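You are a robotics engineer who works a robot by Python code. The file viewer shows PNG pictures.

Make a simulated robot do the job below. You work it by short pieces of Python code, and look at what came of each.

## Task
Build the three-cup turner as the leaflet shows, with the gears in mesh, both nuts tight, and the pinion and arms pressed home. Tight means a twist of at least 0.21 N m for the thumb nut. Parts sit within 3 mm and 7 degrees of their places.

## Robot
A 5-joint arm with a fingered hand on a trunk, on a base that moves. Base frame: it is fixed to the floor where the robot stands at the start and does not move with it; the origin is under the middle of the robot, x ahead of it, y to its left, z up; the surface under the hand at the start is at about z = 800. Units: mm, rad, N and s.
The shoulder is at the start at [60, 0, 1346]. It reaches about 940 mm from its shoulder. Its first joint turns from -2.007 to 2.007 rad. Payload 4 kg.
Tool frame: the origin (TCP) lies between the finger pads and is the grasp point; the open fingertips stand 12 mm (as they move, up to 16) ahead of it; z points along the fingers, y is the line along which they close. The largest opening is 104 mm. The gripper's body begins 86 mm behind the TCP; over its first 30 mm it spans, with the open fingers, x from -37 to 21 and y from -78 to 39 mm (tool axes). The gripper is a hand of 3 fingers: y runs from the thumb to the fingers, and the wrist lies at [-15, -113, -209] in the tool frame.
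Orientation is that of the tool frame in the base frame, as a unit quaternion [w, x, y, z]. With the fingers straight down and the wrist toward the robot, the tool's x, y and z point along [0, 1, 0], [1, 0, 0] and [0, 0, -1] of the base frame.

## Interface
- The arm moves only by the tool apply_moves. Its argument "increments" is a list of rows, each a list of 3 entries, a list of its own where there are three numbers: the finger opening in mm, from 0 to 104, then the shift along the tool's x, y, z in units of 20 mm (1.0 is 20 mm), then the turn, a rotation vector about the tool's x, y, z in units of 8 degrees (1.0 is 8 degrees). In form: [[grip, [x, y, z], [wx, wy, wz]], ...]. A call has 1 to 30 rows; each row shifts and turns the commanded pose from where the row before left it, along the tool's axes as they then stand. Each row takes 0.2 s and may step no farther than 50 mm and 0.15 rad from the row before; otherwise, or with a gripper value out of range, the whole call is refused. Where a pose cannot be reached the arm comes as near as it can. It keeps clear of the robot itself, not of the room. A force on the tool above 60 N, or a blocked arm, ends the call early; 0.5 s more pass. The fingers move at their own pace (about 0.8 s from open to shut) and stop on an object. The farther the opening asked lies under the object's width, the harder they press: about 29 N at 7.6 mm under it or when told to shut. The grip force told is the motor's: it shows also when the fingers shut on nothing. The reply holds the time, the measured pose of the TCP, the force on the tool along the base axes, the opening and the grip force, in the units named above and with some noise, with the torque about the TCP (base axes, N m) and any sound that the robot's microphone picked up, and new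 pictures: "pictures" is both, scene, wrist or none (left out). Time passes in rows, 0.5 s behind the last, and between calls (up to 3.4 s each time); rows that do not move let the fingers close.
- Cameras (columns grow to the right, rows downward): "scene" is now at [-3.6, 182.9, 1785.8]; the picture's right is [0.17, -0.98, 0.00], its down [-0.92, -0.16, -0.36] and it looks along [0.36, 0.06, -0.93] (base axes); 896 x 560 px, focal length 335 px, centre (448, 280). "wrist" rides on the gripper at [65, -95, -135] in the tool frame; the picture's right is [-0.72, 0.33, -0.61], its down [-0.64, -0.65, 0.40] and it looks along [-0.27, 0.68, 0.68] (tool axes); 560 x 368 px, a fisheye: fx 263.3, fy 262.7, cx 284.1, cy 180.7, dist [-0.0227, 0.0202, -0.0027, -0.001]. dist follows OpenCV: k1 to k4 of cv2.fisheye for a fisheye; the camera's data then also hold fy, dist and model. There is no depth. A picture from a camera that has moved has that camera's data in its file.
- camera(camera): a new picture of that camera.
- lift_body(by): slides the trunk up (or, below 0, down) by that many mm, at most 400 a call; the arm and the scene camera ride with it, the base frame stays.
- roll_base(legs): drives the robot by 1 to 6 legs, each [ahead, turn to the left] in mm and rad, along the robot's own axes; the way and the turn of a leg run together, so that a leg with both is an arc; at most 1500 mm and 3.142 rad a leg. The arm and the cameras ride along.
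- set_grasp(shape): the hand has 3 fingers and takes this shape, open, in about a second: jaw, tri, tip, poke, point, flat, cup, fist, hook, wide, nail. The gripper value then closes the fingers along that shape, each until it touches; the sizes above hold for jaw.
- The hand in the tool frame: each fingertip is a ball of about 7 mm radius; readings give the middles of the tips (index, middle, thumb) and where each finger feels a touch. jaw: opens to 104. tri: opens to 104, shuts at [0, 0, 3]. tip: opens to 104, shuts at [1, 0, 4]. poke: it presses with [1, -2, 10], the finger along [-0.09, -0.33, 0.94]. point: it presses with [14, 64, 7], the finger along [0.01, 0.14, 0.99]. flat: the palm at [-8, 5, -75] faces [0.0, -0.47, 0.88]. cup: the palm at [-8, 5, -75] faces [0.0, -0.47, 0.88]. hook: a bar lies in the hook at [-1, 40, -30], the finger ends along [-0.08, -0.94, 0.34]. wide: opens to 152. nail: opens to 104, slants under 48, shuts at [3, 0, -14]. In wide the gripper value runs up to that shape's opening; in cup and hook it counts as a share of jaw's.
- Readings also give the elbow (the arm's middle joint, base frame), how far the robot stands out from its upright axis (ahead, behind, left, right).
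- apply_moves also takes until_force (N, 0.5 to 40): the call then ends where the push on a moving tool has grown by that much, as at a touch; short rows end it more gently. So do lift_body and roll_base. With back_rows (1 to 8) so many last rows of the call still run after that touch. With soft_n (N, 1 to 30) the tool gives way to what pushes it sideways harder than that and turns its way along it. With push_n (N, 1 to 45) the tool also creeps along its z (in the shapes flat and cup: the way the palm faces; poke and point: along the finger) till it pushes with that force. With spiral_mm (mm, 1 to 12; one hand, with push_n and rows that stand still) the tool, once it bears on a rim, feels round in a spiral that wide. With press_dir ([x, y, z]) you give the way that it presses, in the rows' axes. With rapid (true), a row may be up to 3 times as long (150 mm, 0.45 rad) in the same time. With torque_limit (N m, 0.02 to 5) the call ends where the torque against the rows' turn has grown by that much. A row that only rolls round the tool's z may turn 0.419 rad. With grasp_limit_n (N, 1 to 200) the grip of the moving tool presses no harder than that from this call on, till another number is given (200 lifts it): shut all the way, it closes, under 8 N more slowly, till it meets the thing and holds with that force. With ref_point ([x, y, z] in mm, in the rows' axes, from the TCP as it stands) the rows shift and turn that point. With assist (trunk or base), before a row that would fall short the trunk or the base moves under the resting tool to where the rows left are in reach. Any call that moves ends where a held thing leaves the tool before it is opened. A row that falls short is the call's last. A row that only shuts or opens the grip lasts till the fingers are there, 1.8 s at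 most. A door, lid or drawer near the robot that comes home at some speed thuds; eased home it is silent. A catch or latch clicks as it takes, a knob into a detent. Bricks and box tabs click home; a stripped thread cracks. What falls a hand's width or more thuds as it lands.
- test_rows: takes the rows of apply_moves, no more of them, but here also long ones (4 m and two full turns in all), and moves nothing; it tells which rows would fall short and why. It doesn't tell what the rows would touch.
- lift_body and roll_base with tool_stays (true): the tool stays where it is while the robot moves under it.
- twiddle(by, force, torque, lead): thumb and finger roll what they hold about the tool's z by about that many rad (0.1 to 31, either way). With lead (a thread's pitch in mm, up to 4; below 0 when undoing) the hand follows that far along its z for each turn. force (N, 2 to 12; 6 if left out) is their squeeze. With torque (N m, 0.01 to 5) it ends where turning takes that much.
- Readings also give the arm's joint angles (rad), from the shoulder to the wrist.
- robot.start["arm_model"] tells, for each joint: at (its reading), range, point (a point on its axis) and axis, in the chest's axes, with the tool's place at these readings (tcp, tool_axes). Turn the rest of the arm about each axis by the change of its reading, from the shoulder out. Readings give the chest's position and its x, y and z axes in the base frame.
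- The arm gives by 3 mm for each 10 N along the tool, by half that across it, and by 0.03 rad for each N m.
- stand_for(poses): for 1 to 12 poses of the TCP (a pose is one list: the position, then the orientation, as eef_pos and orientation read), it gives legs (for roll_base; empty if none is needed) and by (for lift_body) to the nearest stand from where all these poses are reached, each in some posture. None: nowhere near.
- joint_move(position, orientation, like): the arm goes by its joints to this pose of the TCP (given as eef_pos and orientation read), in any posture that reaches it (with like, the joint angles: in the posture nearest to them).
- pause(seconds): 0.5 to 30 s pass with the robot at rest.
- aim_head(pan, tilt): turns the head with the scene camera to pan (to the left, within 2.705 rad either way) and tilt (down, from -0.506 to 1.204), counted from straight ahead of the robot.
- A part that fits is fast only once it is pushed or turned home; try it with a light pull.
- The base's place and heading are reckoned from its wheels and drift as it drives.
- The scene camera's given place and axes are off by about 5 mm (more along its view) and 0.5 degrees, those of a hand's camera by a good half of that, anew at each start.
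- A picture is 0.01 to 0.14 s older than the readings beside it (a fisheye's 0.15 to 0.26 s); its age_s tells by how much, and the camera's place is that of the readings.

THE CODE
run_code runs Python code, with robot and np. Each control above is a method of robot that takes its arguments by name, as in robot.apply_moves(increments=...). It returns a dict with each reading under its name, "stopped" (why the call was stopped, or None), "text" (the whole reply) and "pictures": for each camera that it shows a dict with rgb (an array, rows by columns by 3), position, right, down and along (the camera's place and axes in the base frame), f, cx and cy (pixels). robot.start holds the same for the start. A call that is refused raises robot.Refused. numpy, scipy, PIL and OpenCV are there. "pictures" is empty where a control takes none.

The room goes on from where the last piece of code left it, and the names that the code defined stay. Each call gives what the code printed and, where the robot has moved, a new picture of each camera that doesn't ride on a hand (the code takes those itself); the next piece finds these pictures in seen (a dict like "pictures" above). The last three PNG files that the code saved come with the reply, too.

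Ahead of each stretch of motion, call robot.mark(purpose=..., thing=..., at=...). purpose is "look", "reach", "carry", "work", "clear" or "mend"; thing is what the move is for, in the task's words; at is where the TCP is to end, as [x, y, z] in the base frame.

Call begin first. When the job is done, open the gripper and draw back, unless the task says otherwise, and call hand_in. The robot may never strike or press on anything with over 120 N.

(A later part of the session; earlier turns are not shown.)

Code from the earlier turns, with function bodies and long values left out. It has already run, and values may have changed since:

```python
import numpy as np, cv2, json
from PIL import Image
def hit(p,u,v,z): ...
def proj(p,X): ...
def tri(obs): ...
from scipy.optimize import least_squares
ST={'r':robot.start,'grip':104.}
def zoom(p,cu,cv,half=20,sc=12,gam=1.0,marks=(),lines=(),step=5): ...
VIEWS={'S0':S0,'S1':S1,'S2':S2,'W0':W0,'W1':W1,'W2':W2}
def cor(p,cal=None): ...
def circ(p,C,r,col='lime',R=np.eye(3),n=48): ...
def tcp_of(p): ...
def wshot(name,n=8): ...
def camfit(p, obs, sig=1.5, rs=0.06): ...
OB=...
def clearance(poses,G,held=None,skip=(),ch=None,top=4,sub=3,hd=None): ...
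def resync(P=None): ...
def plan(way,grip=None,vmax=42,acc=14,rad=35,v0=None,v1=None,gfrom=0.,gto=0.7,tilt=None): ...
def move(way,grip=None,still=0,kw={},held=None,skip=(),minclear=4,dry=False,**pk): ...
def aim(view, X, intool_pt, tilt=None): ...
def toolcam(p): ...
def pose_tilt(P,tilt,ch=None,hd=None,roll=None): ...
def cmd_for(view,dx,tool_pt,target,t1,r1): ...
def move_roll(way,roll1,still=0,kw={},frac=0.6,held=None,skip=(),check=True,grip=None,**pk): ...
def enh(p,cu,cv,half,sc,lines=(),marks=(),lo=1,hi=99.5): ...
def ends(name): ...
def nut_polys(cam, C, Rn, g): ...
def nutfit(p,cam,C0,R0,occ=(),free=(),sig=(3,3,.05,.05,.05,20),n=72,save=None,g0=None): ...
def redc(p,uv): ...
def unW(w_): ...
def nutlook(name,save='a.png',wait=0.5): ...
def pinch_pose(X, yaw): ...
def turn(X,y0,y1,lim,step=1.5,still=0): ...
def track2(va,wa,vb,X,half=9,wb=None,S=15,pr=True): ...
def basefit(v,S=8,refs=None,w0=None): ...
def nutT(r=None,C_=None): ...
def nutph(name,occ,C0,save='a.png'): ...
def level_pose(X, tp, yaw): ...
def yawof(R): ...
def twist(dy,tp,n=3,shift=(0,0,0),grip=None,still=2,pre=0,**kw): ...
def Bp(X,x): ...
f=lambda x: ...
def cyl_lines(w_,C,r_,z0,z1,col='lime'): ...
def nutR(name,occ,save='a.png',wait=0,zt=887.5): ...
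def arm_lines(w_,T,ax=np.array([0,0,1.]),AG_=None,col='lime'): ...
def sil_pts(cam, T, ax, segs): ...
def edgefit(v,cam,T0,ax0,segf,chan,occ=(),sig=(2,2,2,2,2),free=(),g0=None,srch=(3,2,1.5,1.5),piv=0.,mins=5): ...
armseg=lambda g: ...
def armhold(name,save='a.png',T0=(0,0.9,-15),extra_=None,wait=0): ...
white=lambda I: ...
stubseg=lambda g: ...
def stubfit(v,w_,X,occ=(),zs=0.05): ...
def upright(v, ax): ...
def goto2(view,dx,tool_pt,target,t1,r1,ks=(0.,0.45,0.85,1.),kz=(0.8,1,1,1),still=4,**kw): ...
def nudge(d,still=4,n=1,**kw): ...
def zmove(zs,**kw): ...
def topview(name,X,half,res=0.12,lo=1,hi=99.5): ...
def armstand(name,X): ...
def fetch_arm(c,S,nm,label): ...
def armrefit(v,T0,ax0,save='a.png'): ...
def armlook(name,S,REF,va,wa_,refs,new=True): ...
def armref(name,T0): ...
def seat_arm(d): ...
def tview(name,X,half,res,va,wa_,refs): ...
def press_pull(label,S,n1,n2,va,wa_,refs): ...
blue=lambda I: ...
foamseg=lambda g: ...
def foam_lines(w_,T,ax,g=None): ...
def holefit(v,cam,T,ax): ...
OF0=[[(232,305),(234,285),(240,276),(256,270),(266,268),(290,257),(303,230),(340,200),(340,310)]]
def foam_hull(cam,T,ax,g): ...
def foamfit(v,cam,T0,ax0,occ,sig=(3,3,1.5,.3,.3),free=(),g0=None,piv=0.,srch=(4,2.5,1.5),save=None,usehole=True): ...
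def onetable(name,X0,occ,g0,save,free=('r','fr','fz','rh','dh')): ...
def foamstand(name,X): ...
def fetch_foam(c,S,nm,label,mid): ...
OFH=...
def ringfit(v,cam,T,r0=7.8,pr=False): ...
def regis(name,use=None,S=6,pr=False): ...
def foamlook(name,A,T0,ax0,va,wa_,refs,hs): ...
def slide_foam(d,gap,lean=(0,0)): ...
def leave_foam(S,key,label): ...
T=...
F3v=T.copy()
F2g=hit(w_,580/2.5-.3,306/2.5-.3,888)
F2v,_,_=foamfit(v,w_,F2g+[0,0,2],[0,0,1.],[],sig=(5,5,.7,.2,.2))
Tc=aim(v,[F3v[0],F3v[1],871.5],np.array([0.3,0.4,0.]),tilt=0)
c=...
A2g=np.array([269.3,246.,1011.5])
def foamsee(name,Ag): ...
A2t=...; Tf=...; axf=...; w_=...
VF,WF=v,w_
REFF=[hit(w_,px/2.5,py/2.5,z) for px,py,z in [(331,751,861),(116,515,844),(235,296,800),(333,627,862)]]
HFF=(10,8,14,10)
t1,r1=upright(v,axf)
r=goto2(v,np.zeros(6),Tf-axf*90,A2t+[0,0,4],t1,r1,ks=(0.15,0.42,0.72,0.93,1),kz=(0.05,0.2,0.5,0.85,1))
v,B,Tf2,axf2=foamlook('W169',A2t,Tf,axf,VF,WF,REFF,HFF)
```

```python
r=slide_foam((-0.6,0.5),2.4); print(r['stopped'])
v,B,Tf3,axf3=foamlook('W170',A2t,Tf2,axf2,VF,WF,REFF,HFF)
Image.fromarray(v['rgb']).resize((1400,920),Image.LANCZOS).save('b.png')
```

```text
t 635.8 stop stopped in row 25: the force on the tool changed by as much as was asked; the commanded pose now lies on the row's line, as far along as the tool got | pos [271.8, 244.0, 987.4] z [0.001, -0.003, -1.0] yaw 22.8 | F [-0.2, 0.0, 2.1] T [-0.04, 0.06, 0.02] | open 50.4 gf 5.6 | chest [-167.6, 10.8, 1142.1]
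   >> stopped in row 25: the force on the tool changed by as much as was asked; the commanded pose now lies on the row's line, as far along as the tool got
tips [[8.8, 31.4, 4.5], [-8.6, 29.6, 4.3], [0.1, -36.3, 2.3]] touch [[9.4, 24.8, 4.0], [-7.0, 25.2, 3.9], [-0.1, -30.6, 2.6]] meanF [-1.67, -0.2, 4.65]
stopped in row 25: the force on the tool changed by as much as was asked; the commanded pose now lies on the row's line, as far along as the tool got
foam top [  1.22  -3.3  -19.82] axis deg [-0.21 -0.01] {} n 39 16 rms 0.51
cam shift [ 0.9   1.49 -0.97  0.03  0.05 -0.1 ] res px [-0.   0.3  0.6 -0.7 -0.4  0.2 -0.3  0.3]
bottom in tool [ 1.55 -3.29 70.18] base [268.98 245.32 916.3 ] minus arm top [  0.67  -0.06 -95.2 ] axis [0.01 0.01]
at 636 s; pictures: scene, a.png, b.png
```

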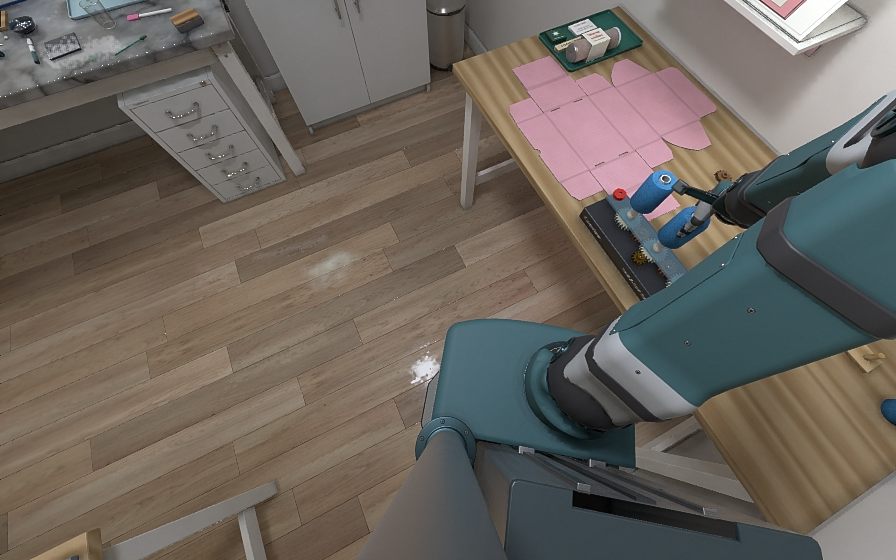

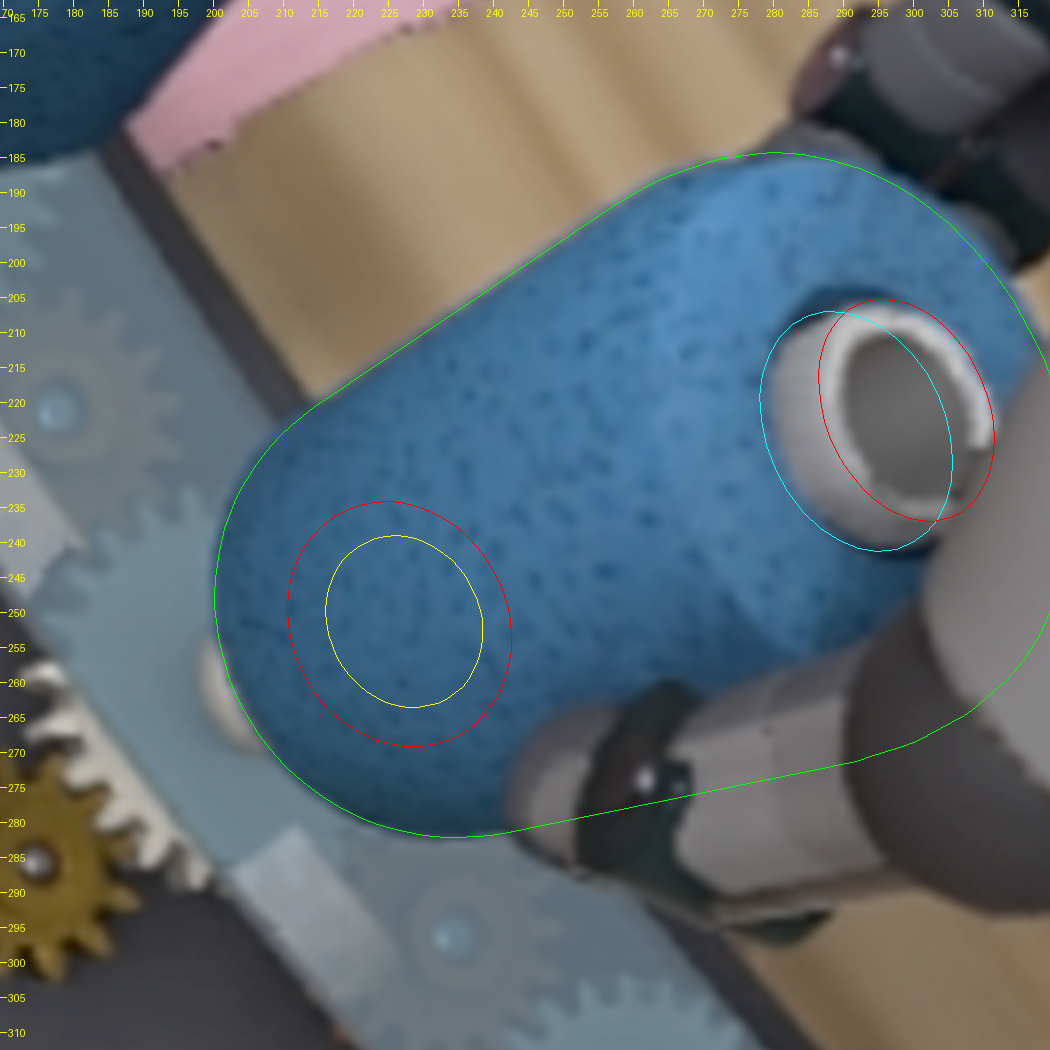

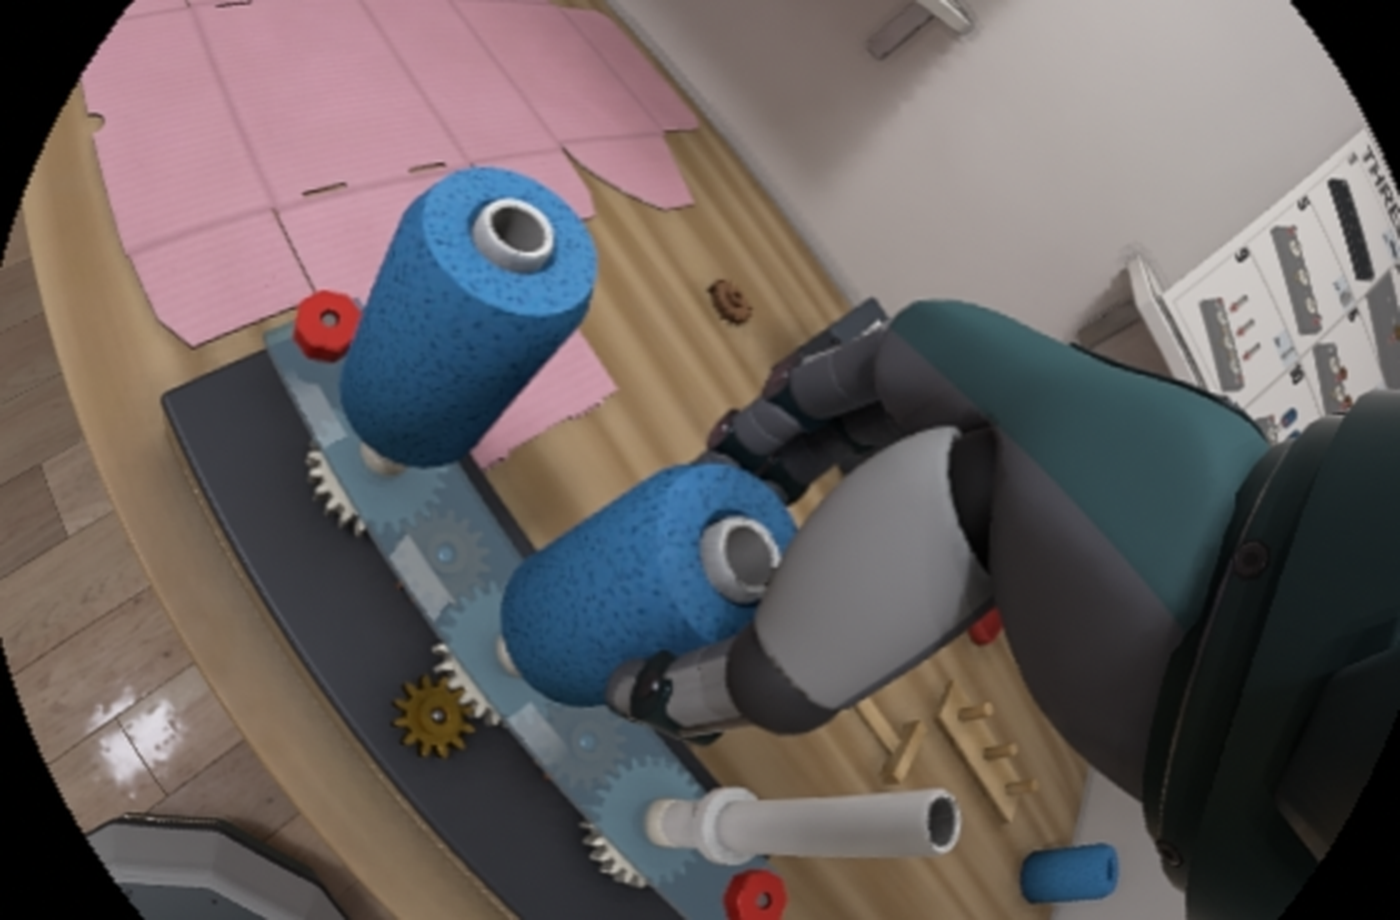

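```python
cams={'W168':WF}
for nm in ('W169','W170'):
    vv=VIEWS[nm]; o=[track2(VF,WF,vv,X,h_,S=5,pr=False) for X,h_ in zip(REFF,HFF)]; cams[nm],_=camfit(vv,o,sig=1.5,rs=0.08)
ims=[]
for lab,g in (('P1',{'W169':(410/2.5,405/2.5),'W170':(515/2.5,232/2.5)}),('P3',{'W168':(262,345),'W169':(730/2.5,824/2.5),'W170':(941/2.5,821/2.5)})):
    obs=[]
    for nm,(a,b) in g.items():
        X0=hit(cams[nm],a,b,1012); C,r_=ringfit(VIEWS[nm],cams[nm],X0); u=proj(cams[nm],C); obs.append((cams[nm],u[0],u[1])); print(lab,nm,C.round(2),round(r_,2),u.round(1))
        ims.append(zoom(VIEWS[nm],u[0],u[1],22,7,lines=[circ(cams[nm],C,r_),circ(cams[nm],C,10.2,'red')]))
    print(lab,tri(obs))
W=sum(i.width for i in ims); sh=Image.new('RGB',(W,ims[0].height)); x=0
for i in ims: sh.paste(i,(x,0)); x+=i.width
sh.save('a.png')
```

```text
cam shift [-2.02  0.2  -0.73  0.04  0.03 -0.08] res px [ 0.2  0.1  0.3 -0.3  0.1 -0.1 -0.7  0.4]
cam shift [ 0.9   1.49 -0.97  0.03  0.05 -0.1 ] res px [-0.   0.3  0.6 -0.7 -0.4  0.2 -0.3  0.3]
P1 W169 [ 260.47  343.27 1012.  ] 7.53 [164.1 160.8]
P1 W170 [ 259.53  342.5  1012.  ] 7.43 [207.1  91. ]
P1 (array([ 261.66,  344.06, 1009.74]), [array([0., 0.]), array([-0., -0.])])
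P3 W168 [ 275.69  144.37 1012.  ] 7.64 [261.7 344.9]
P3 W169 [ 274.68  144.89 1012.  ] 7.69 [291.1 329.7]
P3 W170 [ 274.4   145.71 1012.  ] 7.49 [376.2 328.2]
P3 (array([ 276.21,  143.55, 1010.1 ]), [array([-0.3, -0. ]), array([ 0.4, -0.2]), array([-0.1,  0.2])])
at 636 s; pictures: a.png
```

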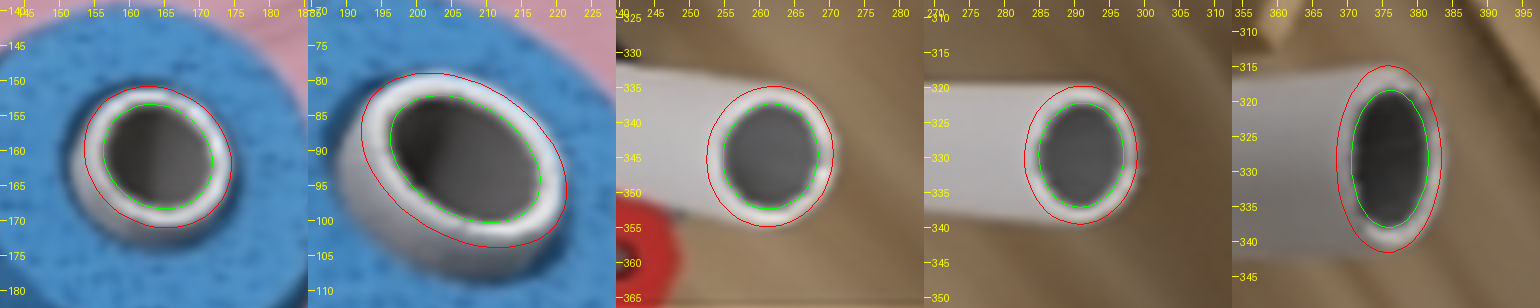

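```python
r=leave_foam(A2t,'armP2','second blue foam'); print(r['stopped'])
Pc=ST['cmd'][0]; print(Pc,ST['tilt'],ST['roll'],F2v,[ (k,OB[k]) for k in OB if k.startswith(('arm','foam'))])
```

```text
t 637.2 stop None | pos [272.0, 243.9, 987.0] z [0.003, -0.002, -1.0] yaw 22.8 | F [-0.9, 1.0, 0.1] T [0.02, -0.02, 0.0] | open 73.6 gf 0.3 | chest [-167.4, 10.8, 1142.1]
tips [[9.1, 42.6, 4.3], [-9.0, 43.9, 4.4], [-0.4, -43.4, 3.0]] touch None meanF [0.07, -0.13, 0.71]
None
[271.8 244.  987.4] -0.0310427771407791 -0.4841022257093154 [ 569.27 -268.19  889.78] [('foam2', ('c', (572, -281), 28, 800, 890)), ('armP1', ('c', (np.float64(267.3998418123412), np.float64(340.0322786432975)), 29, 914, 1012)), ('armP2', ('c', (np.float64(271.73591916989227), np.float64(240.89781269974452)), 29, 914, 1012)), ('armP3', ('c', (np.float64(278.70641320014295), np.float64(139.80996925834592)), 11, 880, 1014))]
at 637 s; pictures: scene
```

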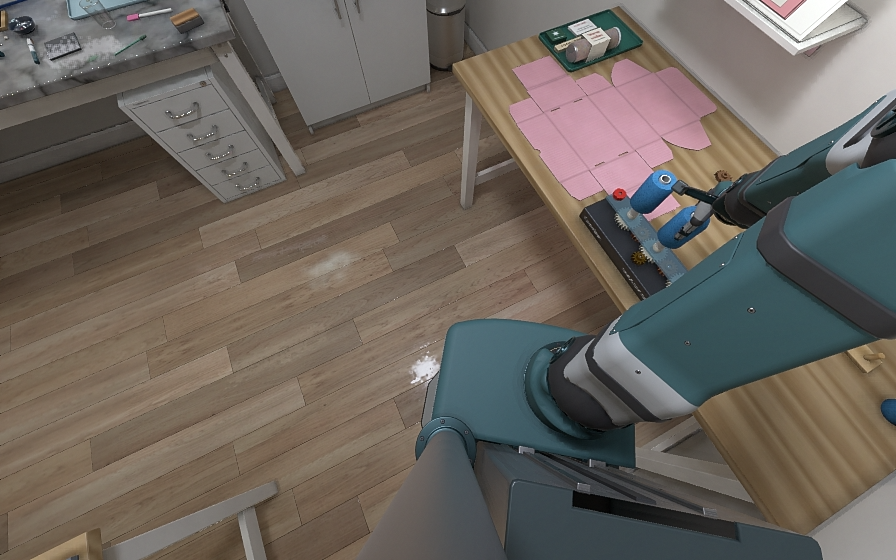

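```python
x,y=F2v[:2]; Pc=ST['cmd'][0]
way=[(Pc[0],Pc[1],1052,0),(400,100,1052,0),(x-25,y+50,965,0),(x-3,y+2,922,0)]
poses,G=plan(way,74,rad=25,vmax=46); print(len(poses))
print(clearance(poses,G,None,('armP2',),top=7))
print(OB.keys())
print([np.round(p[0]) .tolist() for p in poses])
```

```text
18
clear: [('foam2', (21, 'mid', [566.0, -266.0, 922.0])), ('armP3', (29, 'thumb', [342.0, 165.0, 1052.0])), ('wallR', (36, 'mid', [566.0, -266.0, 922.0])), ('armP1', (54, 'idx', [272.0, 244.0, 1020.0])), ('g2', (85, 'idx', [272.0, 244.0, 991.0])), ('shelf', (102, 'palm', [557.0, -247.0, 939.0])), ('plate', (105, 'idx', [272.0, 244.0, 991.0]))]
21
dict_keys(['shelf', 'leaflet', 'shelf2', 'wallR', 'wallF', 'tray', 'labelbox', 'rack', 'foam2', 'base', 'SL', 'SR', 'pinion', 'pins', 'bushes', 'g2', 'g2d', 'g3', 'g3d', 'g1', 'g1d', 'brown', 'spR', 'spL', 'i1', 'i2', 'plate', 'nutL', 'nutR', 'armP1', 'armP2', 'armP3'])
[[272.0, 244.0, 997.0], [272.0, 244.0, 1020.0], [282.0, 233.0, 1051.0], [312.0, 199.0, 1052.0], [342.0, 165.0, 1052.0], [372.0, 131.0, 1052.0], [400.0, 96.0, 1050.0], [420.0, 57.0, 1040.0], [438.0, 17.0, 1029.0], [456.0, -23.0, 1018.0], [474.0, -63.0, 1007.0], [492.0, -103.0, 996.0], [510.0, -143.0, 986.0], [528.0, -183.0, 975.0], [546.0, -222.0, 960.0], [557.0, -247.0, 939.0], [564.0, -261.0, 926.0], [566.0, -266.0, 922.0]]
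at 637 s; pictures: none, as the robot has not moved
```

```python
robot.mark(purpose='reach',thing='third blue foam',at=[float(x),float(y),871.])
r=move_roll(way,0.,grip=74,still=4,skip=('armP2',),rad=25,vmax=46); print(r['stopped'])
v=wshot('W171'); w_=cor(v)
T3,ax3,g=foamfit(v,w_,F2v,[0,0,1.],OF0,sig=(5,5,.7,.2,.2),srch=(7,4,2.5,1.5),save='a.png')
Image.fromarray(v['rgb']).resize((1400,920),Image.LANCZOS).save('b.png')
```

```text
clear: [('foam2', (21, 'mid', [566.0, -266.0, 922.0])), ('armP3', (29, 'thumb', [342.0, 165.0, 1052.0])), ('wallR', (35, 'mid', [566.0, -266.0, 922.0])), ('armP1', (54, 'idx', [272.0, 244.0, 1020.0]))]
t 641.7 stop None | pos [570.5, -261.9, 922.5] z [0.002, 0.001, -1.0] yaw -25.8 | F [-0.6, 0.9, -0.2] T [0.0, 0.0, 0.02] | open 73.8 gf 0.0 | chest [-167.3, 10.7, 1142.1]
None
foam top [ 568.69 -266.73  889.91] axis deg [ 0.27 -0.18] {} n 71 30 rms 0.24
at 642 s; pictures: scene, a.png, b.png
```

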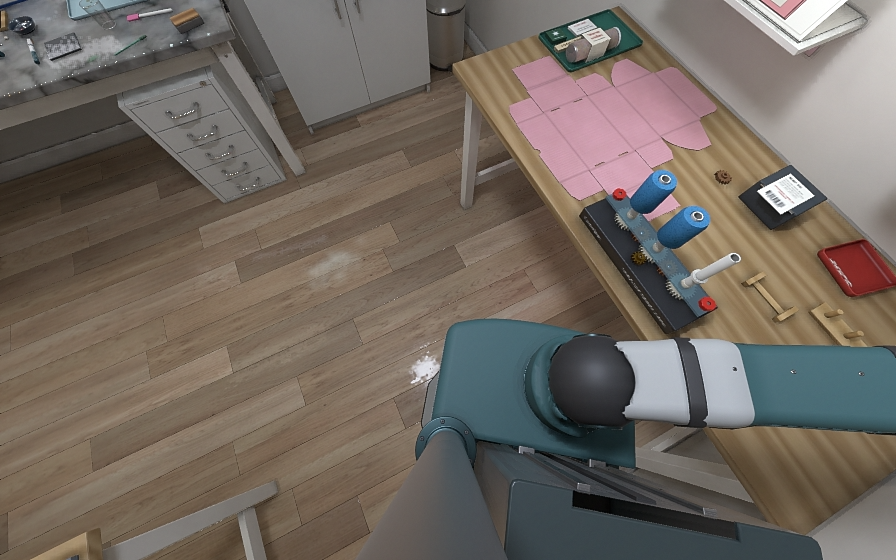

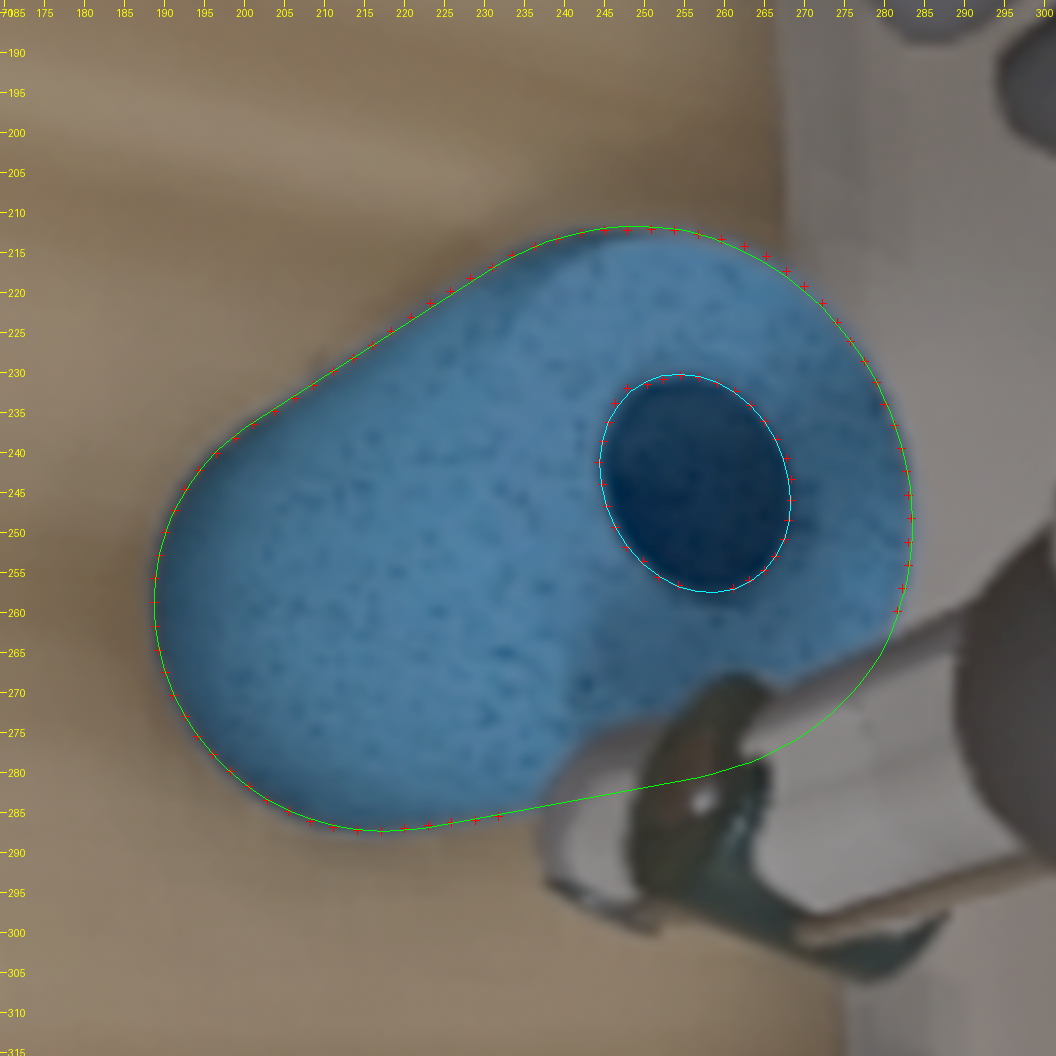

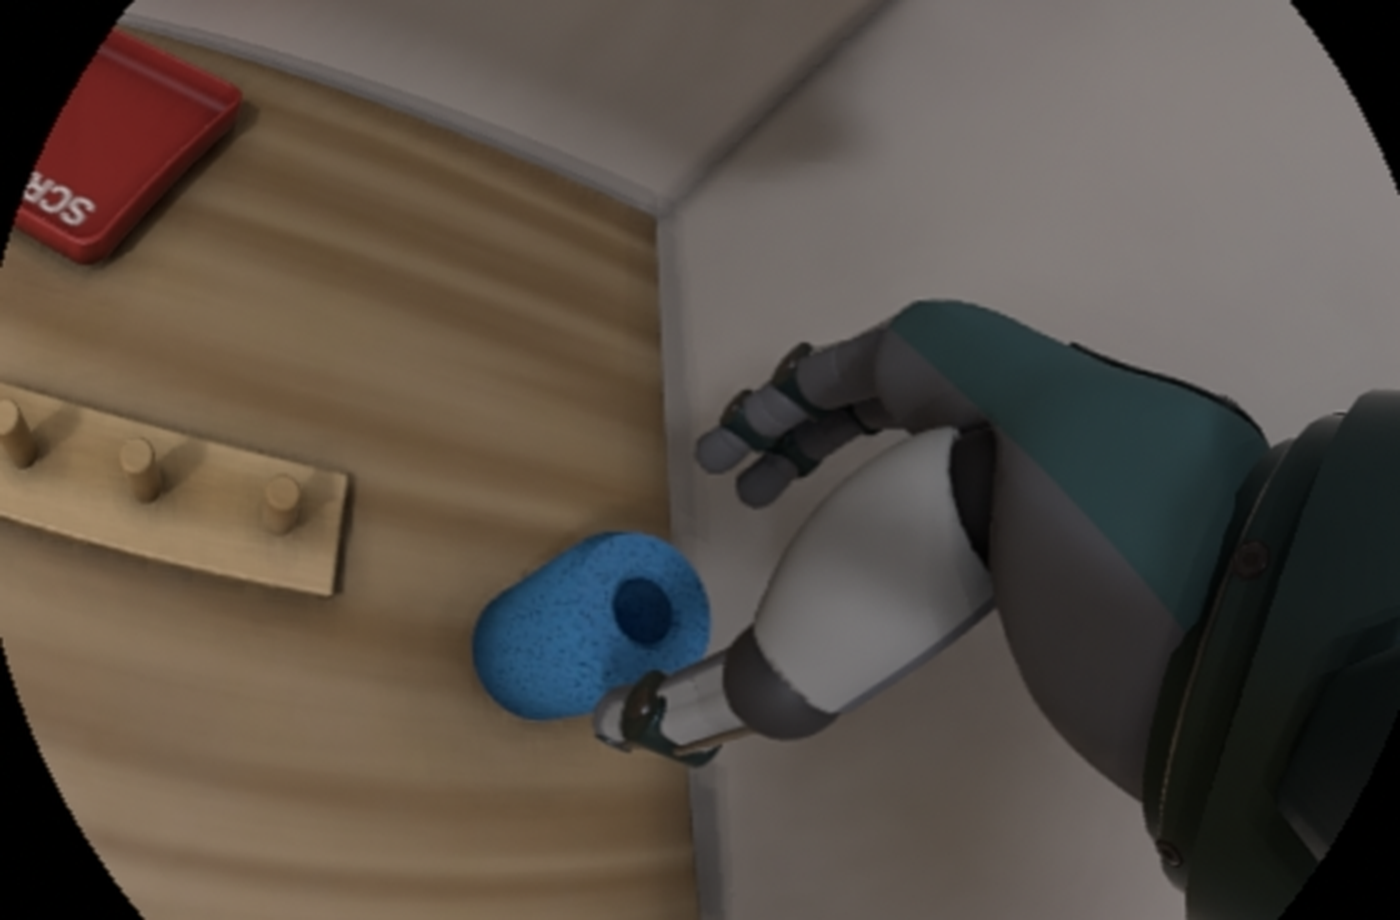

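```python
resync(); ST['tilt']=0
Tc=aim(v,[T3[0],T3[1],871.5],np.array([0.3,0.4,0]),tilt=0); print(ST['cmd'][0],Tc)
r=move([(Tc[0],Tc[1],905,0),(Tc[0],Tc[1],Tc[2],0)],grip=72,still=3,skip=('foam2',),rad=10,vmax=22,acc=8); print(r['stopped'])
v,c=foamstand('W172',T3)
```

```text
[ 570.5 -261.9  922.5] [ 568.26 -266.95  871.44]
clear: [('wallR', (35, 'mid', [568.0, -267.0, 871.0])), ('rack', (89, 'thumb', [568.0, -267.0, 871.0])), ('shelf', (103, 'palm', [570.0, -262.0, 921.0])), ('leaflet', (136, 'palm', [570.0, -262.0, 921.0]))]
t 643.4 stop None | pos [567.8, -268.0, 872.7] z [0.002, 0.001, -1.0] yaw -26.4 | F [0.7, 0.2, -0.9] T [0.04, 0.0, 0.0] | open 72.7 gf 0.1 | chest [-167.2, 10.7, 1142.1]
None
tips [[9.1, 42.6, 4.3], [-8.9, 42.6, 4.7], [-0.4, -43.4, 3.0]] touch None meanF [0.25, 0.13, 0.26]
foam top [ 568.41 -265.98  891.76] axis deg [ 0.3  -0.14] {} n 39 24 rms 0.26
top in tool [  2.17  -0.32 -19.09] axis at tips [ 2.13 -0.46  2.91]
at 643 s; pictures: scene, a.png
```

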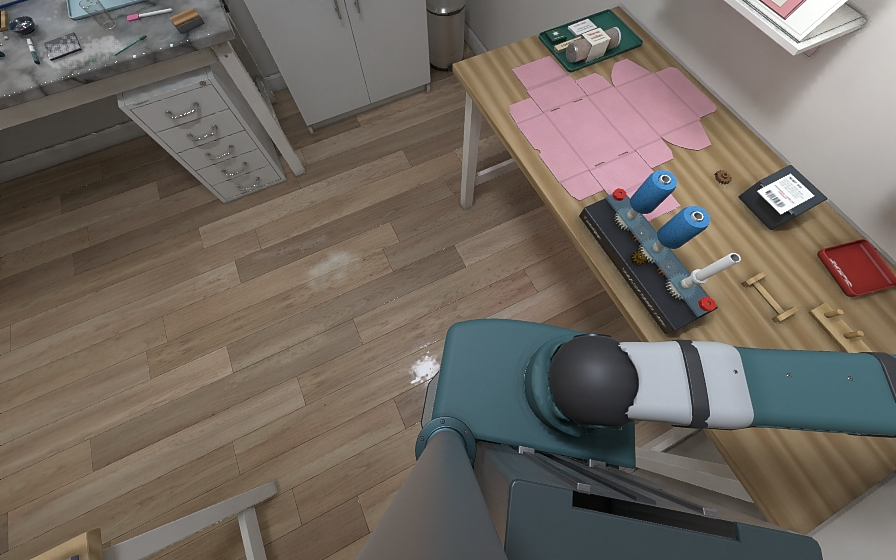

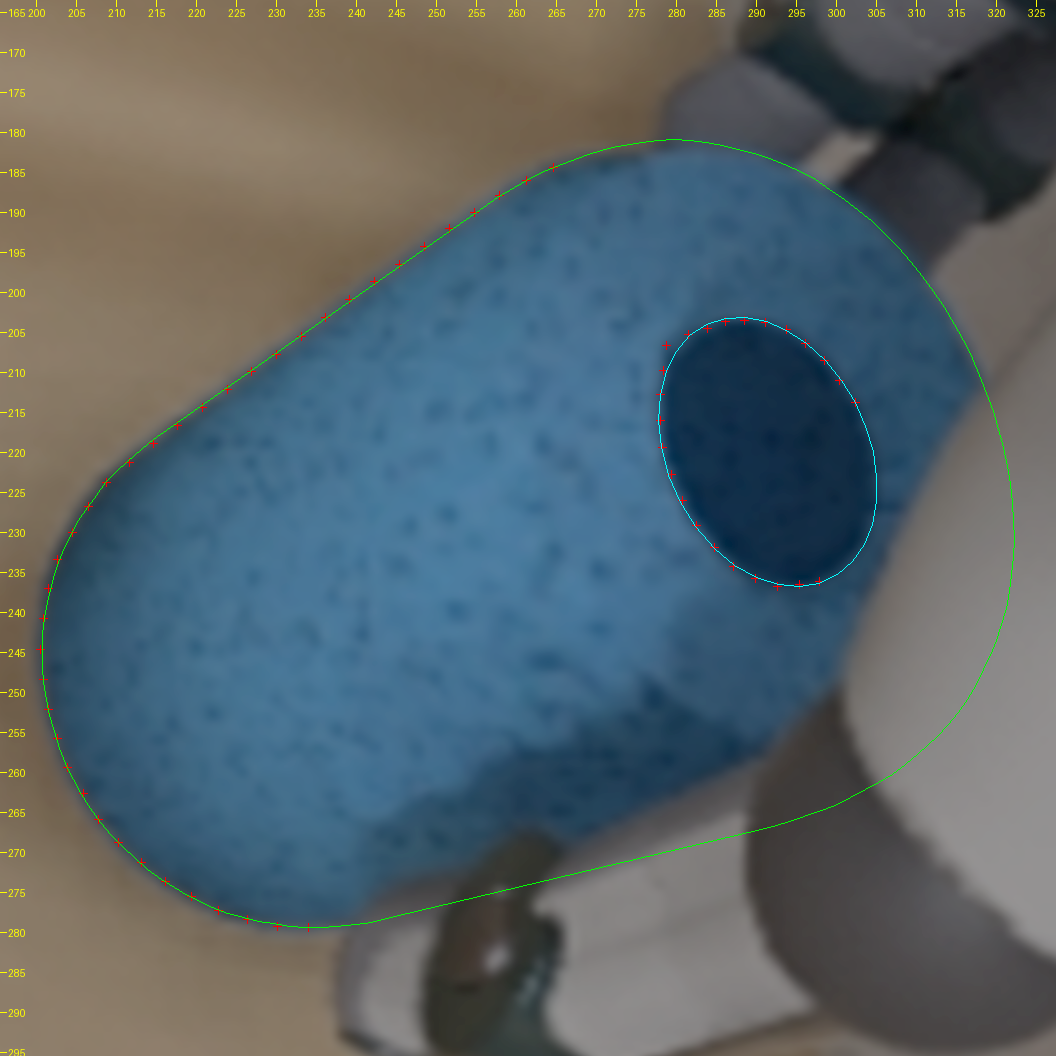

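```python
A3g=np.array([276.2,144.2,1010.5])
r=fetch_foam(c,A3g,'foam2','third blue foam',lambda P,E:[np.array([490,-150,1010.]),np.array([370,40,E[2]])]); print(r['stopped'])
v,w_,Tf,axf,A3t=foamsee('W173',A3g)
```

```text
t 645.1 stop None | pos [567.8, -266.7, 871.5] z [0.001, 0.003, -1.0] yaw -26.2 | F [-0.8, -0.2, -0.2] T [0.01, 0.02, 0.0] | open 51.1 gf 6.0 | chest [-167.2, 10.7, 1142.1]
tips [[9.0, 31.1, 3.5], [-8.9, 32.1, 3.1], [-0.3, -35.1, 3.0]] touch [[6.8, 26.2, 4.0], [-7.9, 27.0, 4.7], [-1.3, -30.5, 2.6]] meanF [-0.06, -0.06, 0.17]
clear: [('armP3', (11, 'held', [313.0, 125.0, 1094.0])), ('wallR', (39, 'palm', [569.0, -265.0, 874.0])), ('rack', (47, 'held', [569.0, -265.0, 878.0])), ('armP2', (73, 'held', [313.0, 125.0, 1094.0]))]
t 649.8 stop None | pos [313.9, 124.0, 1092.5] z [-0.001, 0.001, -1.0] yaw 6.0 | F [-0.4, 0.3, 0.8] T [0.0, -0.01, -0.02] | open 51.3 gf 5.8 | chest [-167.4, 10.8, 1142.1]
tips [[9.0, 31.1, 3.5], [-9.2, 30.8, 3.9], [-0.3, -35.1, 3.0]] touch [[6.6, 25.9, 3.5], [-8.5, 26.3, 3.3], [0.2, -29.5, 2.4]] meanF [0.11, 0.08, -0.32]
None
foam top [ -0.59  -1.77 -19.39] axis deg [-1.94 -0.55] {} n 40 20 rms 0.33
bottom [ 2.45 -0.91 70.55]
ring [ 276.68  143.86 1010.5 ] r 7.74
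at 650 s; pictures: scene, a.png, b.png, c.png
```

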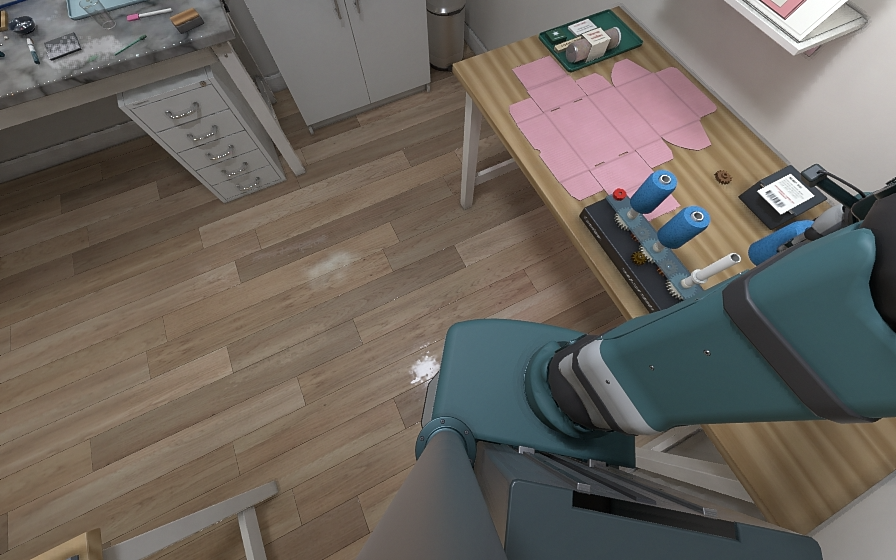

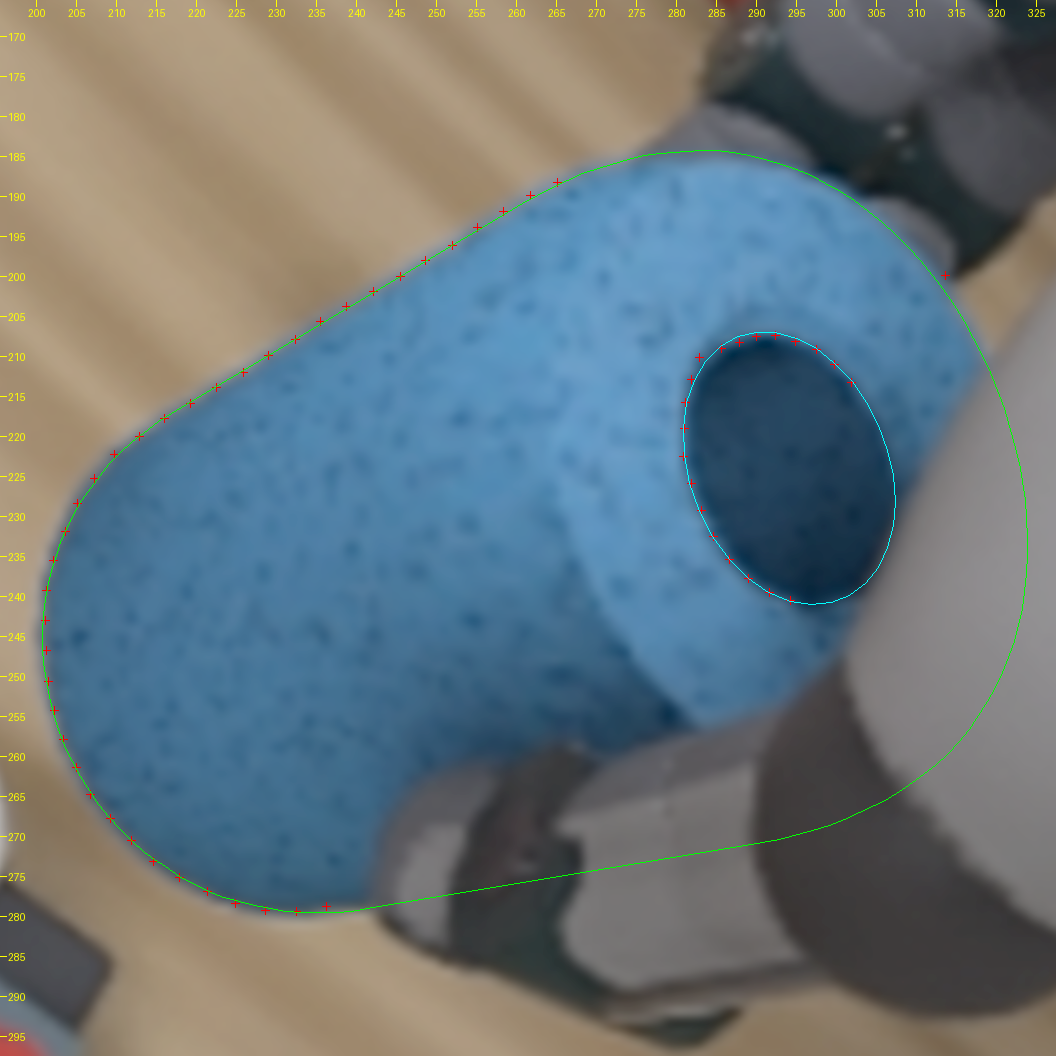

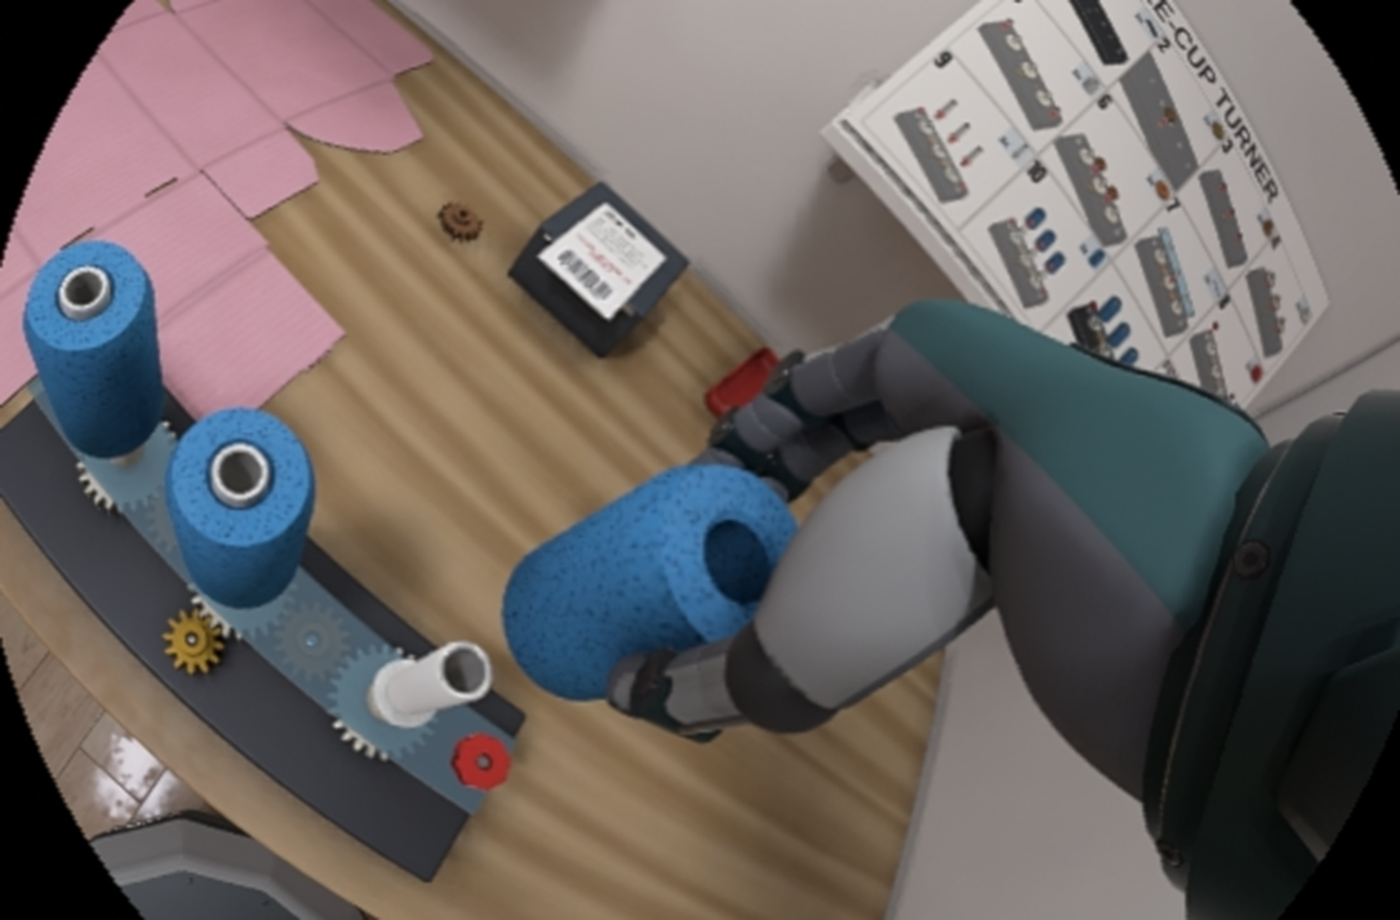

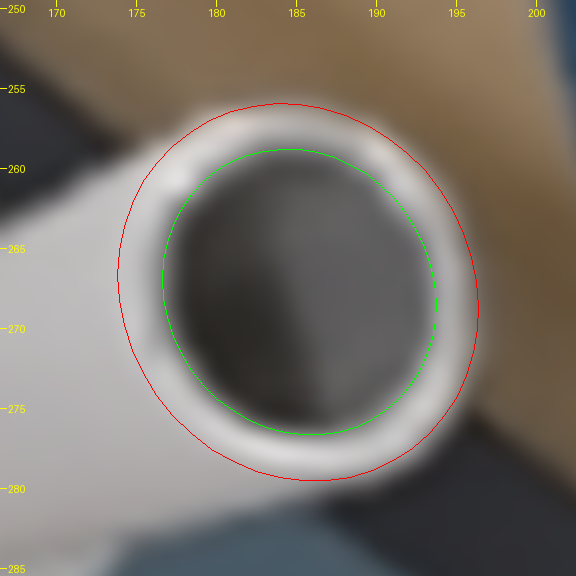

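```python
VF,WF=v,w_
REFF=[hit(w_,px/2.5,py/2.5,z) for px,py,z in [(193,640,861),(430,878,844),(343,333,800),(312,640,862),(483,762,885)]]; HFF=(10,8,14,10,12)
print(np.round(REFF,1))
print(upright(v,axf))
P,R=tcp_of(v); Pc=ST['cmd'][0]; E=R@pose_tilt(Pc,ST['tilt'],roll=ST['roll']).T
for ro in (0,-15,-30,15,30):
    s=least_squares(lambda x:(E@pose_tilt(Pc,x[0],roll=ro)@axf)[:2]*57.3,[0.]); print(ro,s.x,s.fun)
```

```text
[[226.2 239.6 861. ]
 [212.4  60.7 844. ]
 [459.1 343.  800. ]
 [274.4 193.4 862. ]
 [281.7  85.  885. ]]
[-0.46 -3.38]
0 [-0.5] [ 0.21 -2.  ]
-15 [-1.04] [-0.87  6.81]
-30 [-3.5] [-2.28 15.09]
15 [-1.86] [  0.94 -10.71]
30 [-5.21] [  1.35 -18.71]
at 650 s; pictures: none, as the robot has not moved
```

```python
t1,r1=upright(v,axf)
r=goto2(v,np.zeros(6),Tf-axf*90,A3t+[0,0,4],t1,r1,ks=(0.15,0.42,0.72,0.93,1),kz=(0.05,0.2,0.5,0.85,1)); print(r['stopped'])
v,B,Tf2,axf2=foamlook('W174',A3t,Tf,axf,VF,WF,REFF,HFF)
Image.fromarray(v['rgb']).resize((1400,920),Image.LANCZOS).save('b.png')
```

```text
t 651.7 stop None | pos [278.8, 145.5, 1084.7] z [-0.005, -0.037, -0.999] yaw 12.2 | F [-1.3, -0.3, 0.3] T [0.0, 0.04, -0.01] | open 50.7 gf 5.4 | chest [-167.4, 10.8, 1142.1]
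None
foam top [ -0.62  -1.9  -19.44] axis deg [-1.95 -0.42] {} n 39 20 rms 0.40
cam shift [-0.59 -1.14 -0.3  -0.02  0.01  0.04] res px [-0.  -0.   0.1 -0.1 -0.1 -0.1  0.1  0.1 -0.1  0. ]
bottom in tool [ 2.43 -1.23 70.5 ] base [ 276.09  143.87 1014.05] minus arm top [-0.59  0.01  3.55] axis [0.25 0.07]
at 652 s; pictures: scene, a.png, b.png
```

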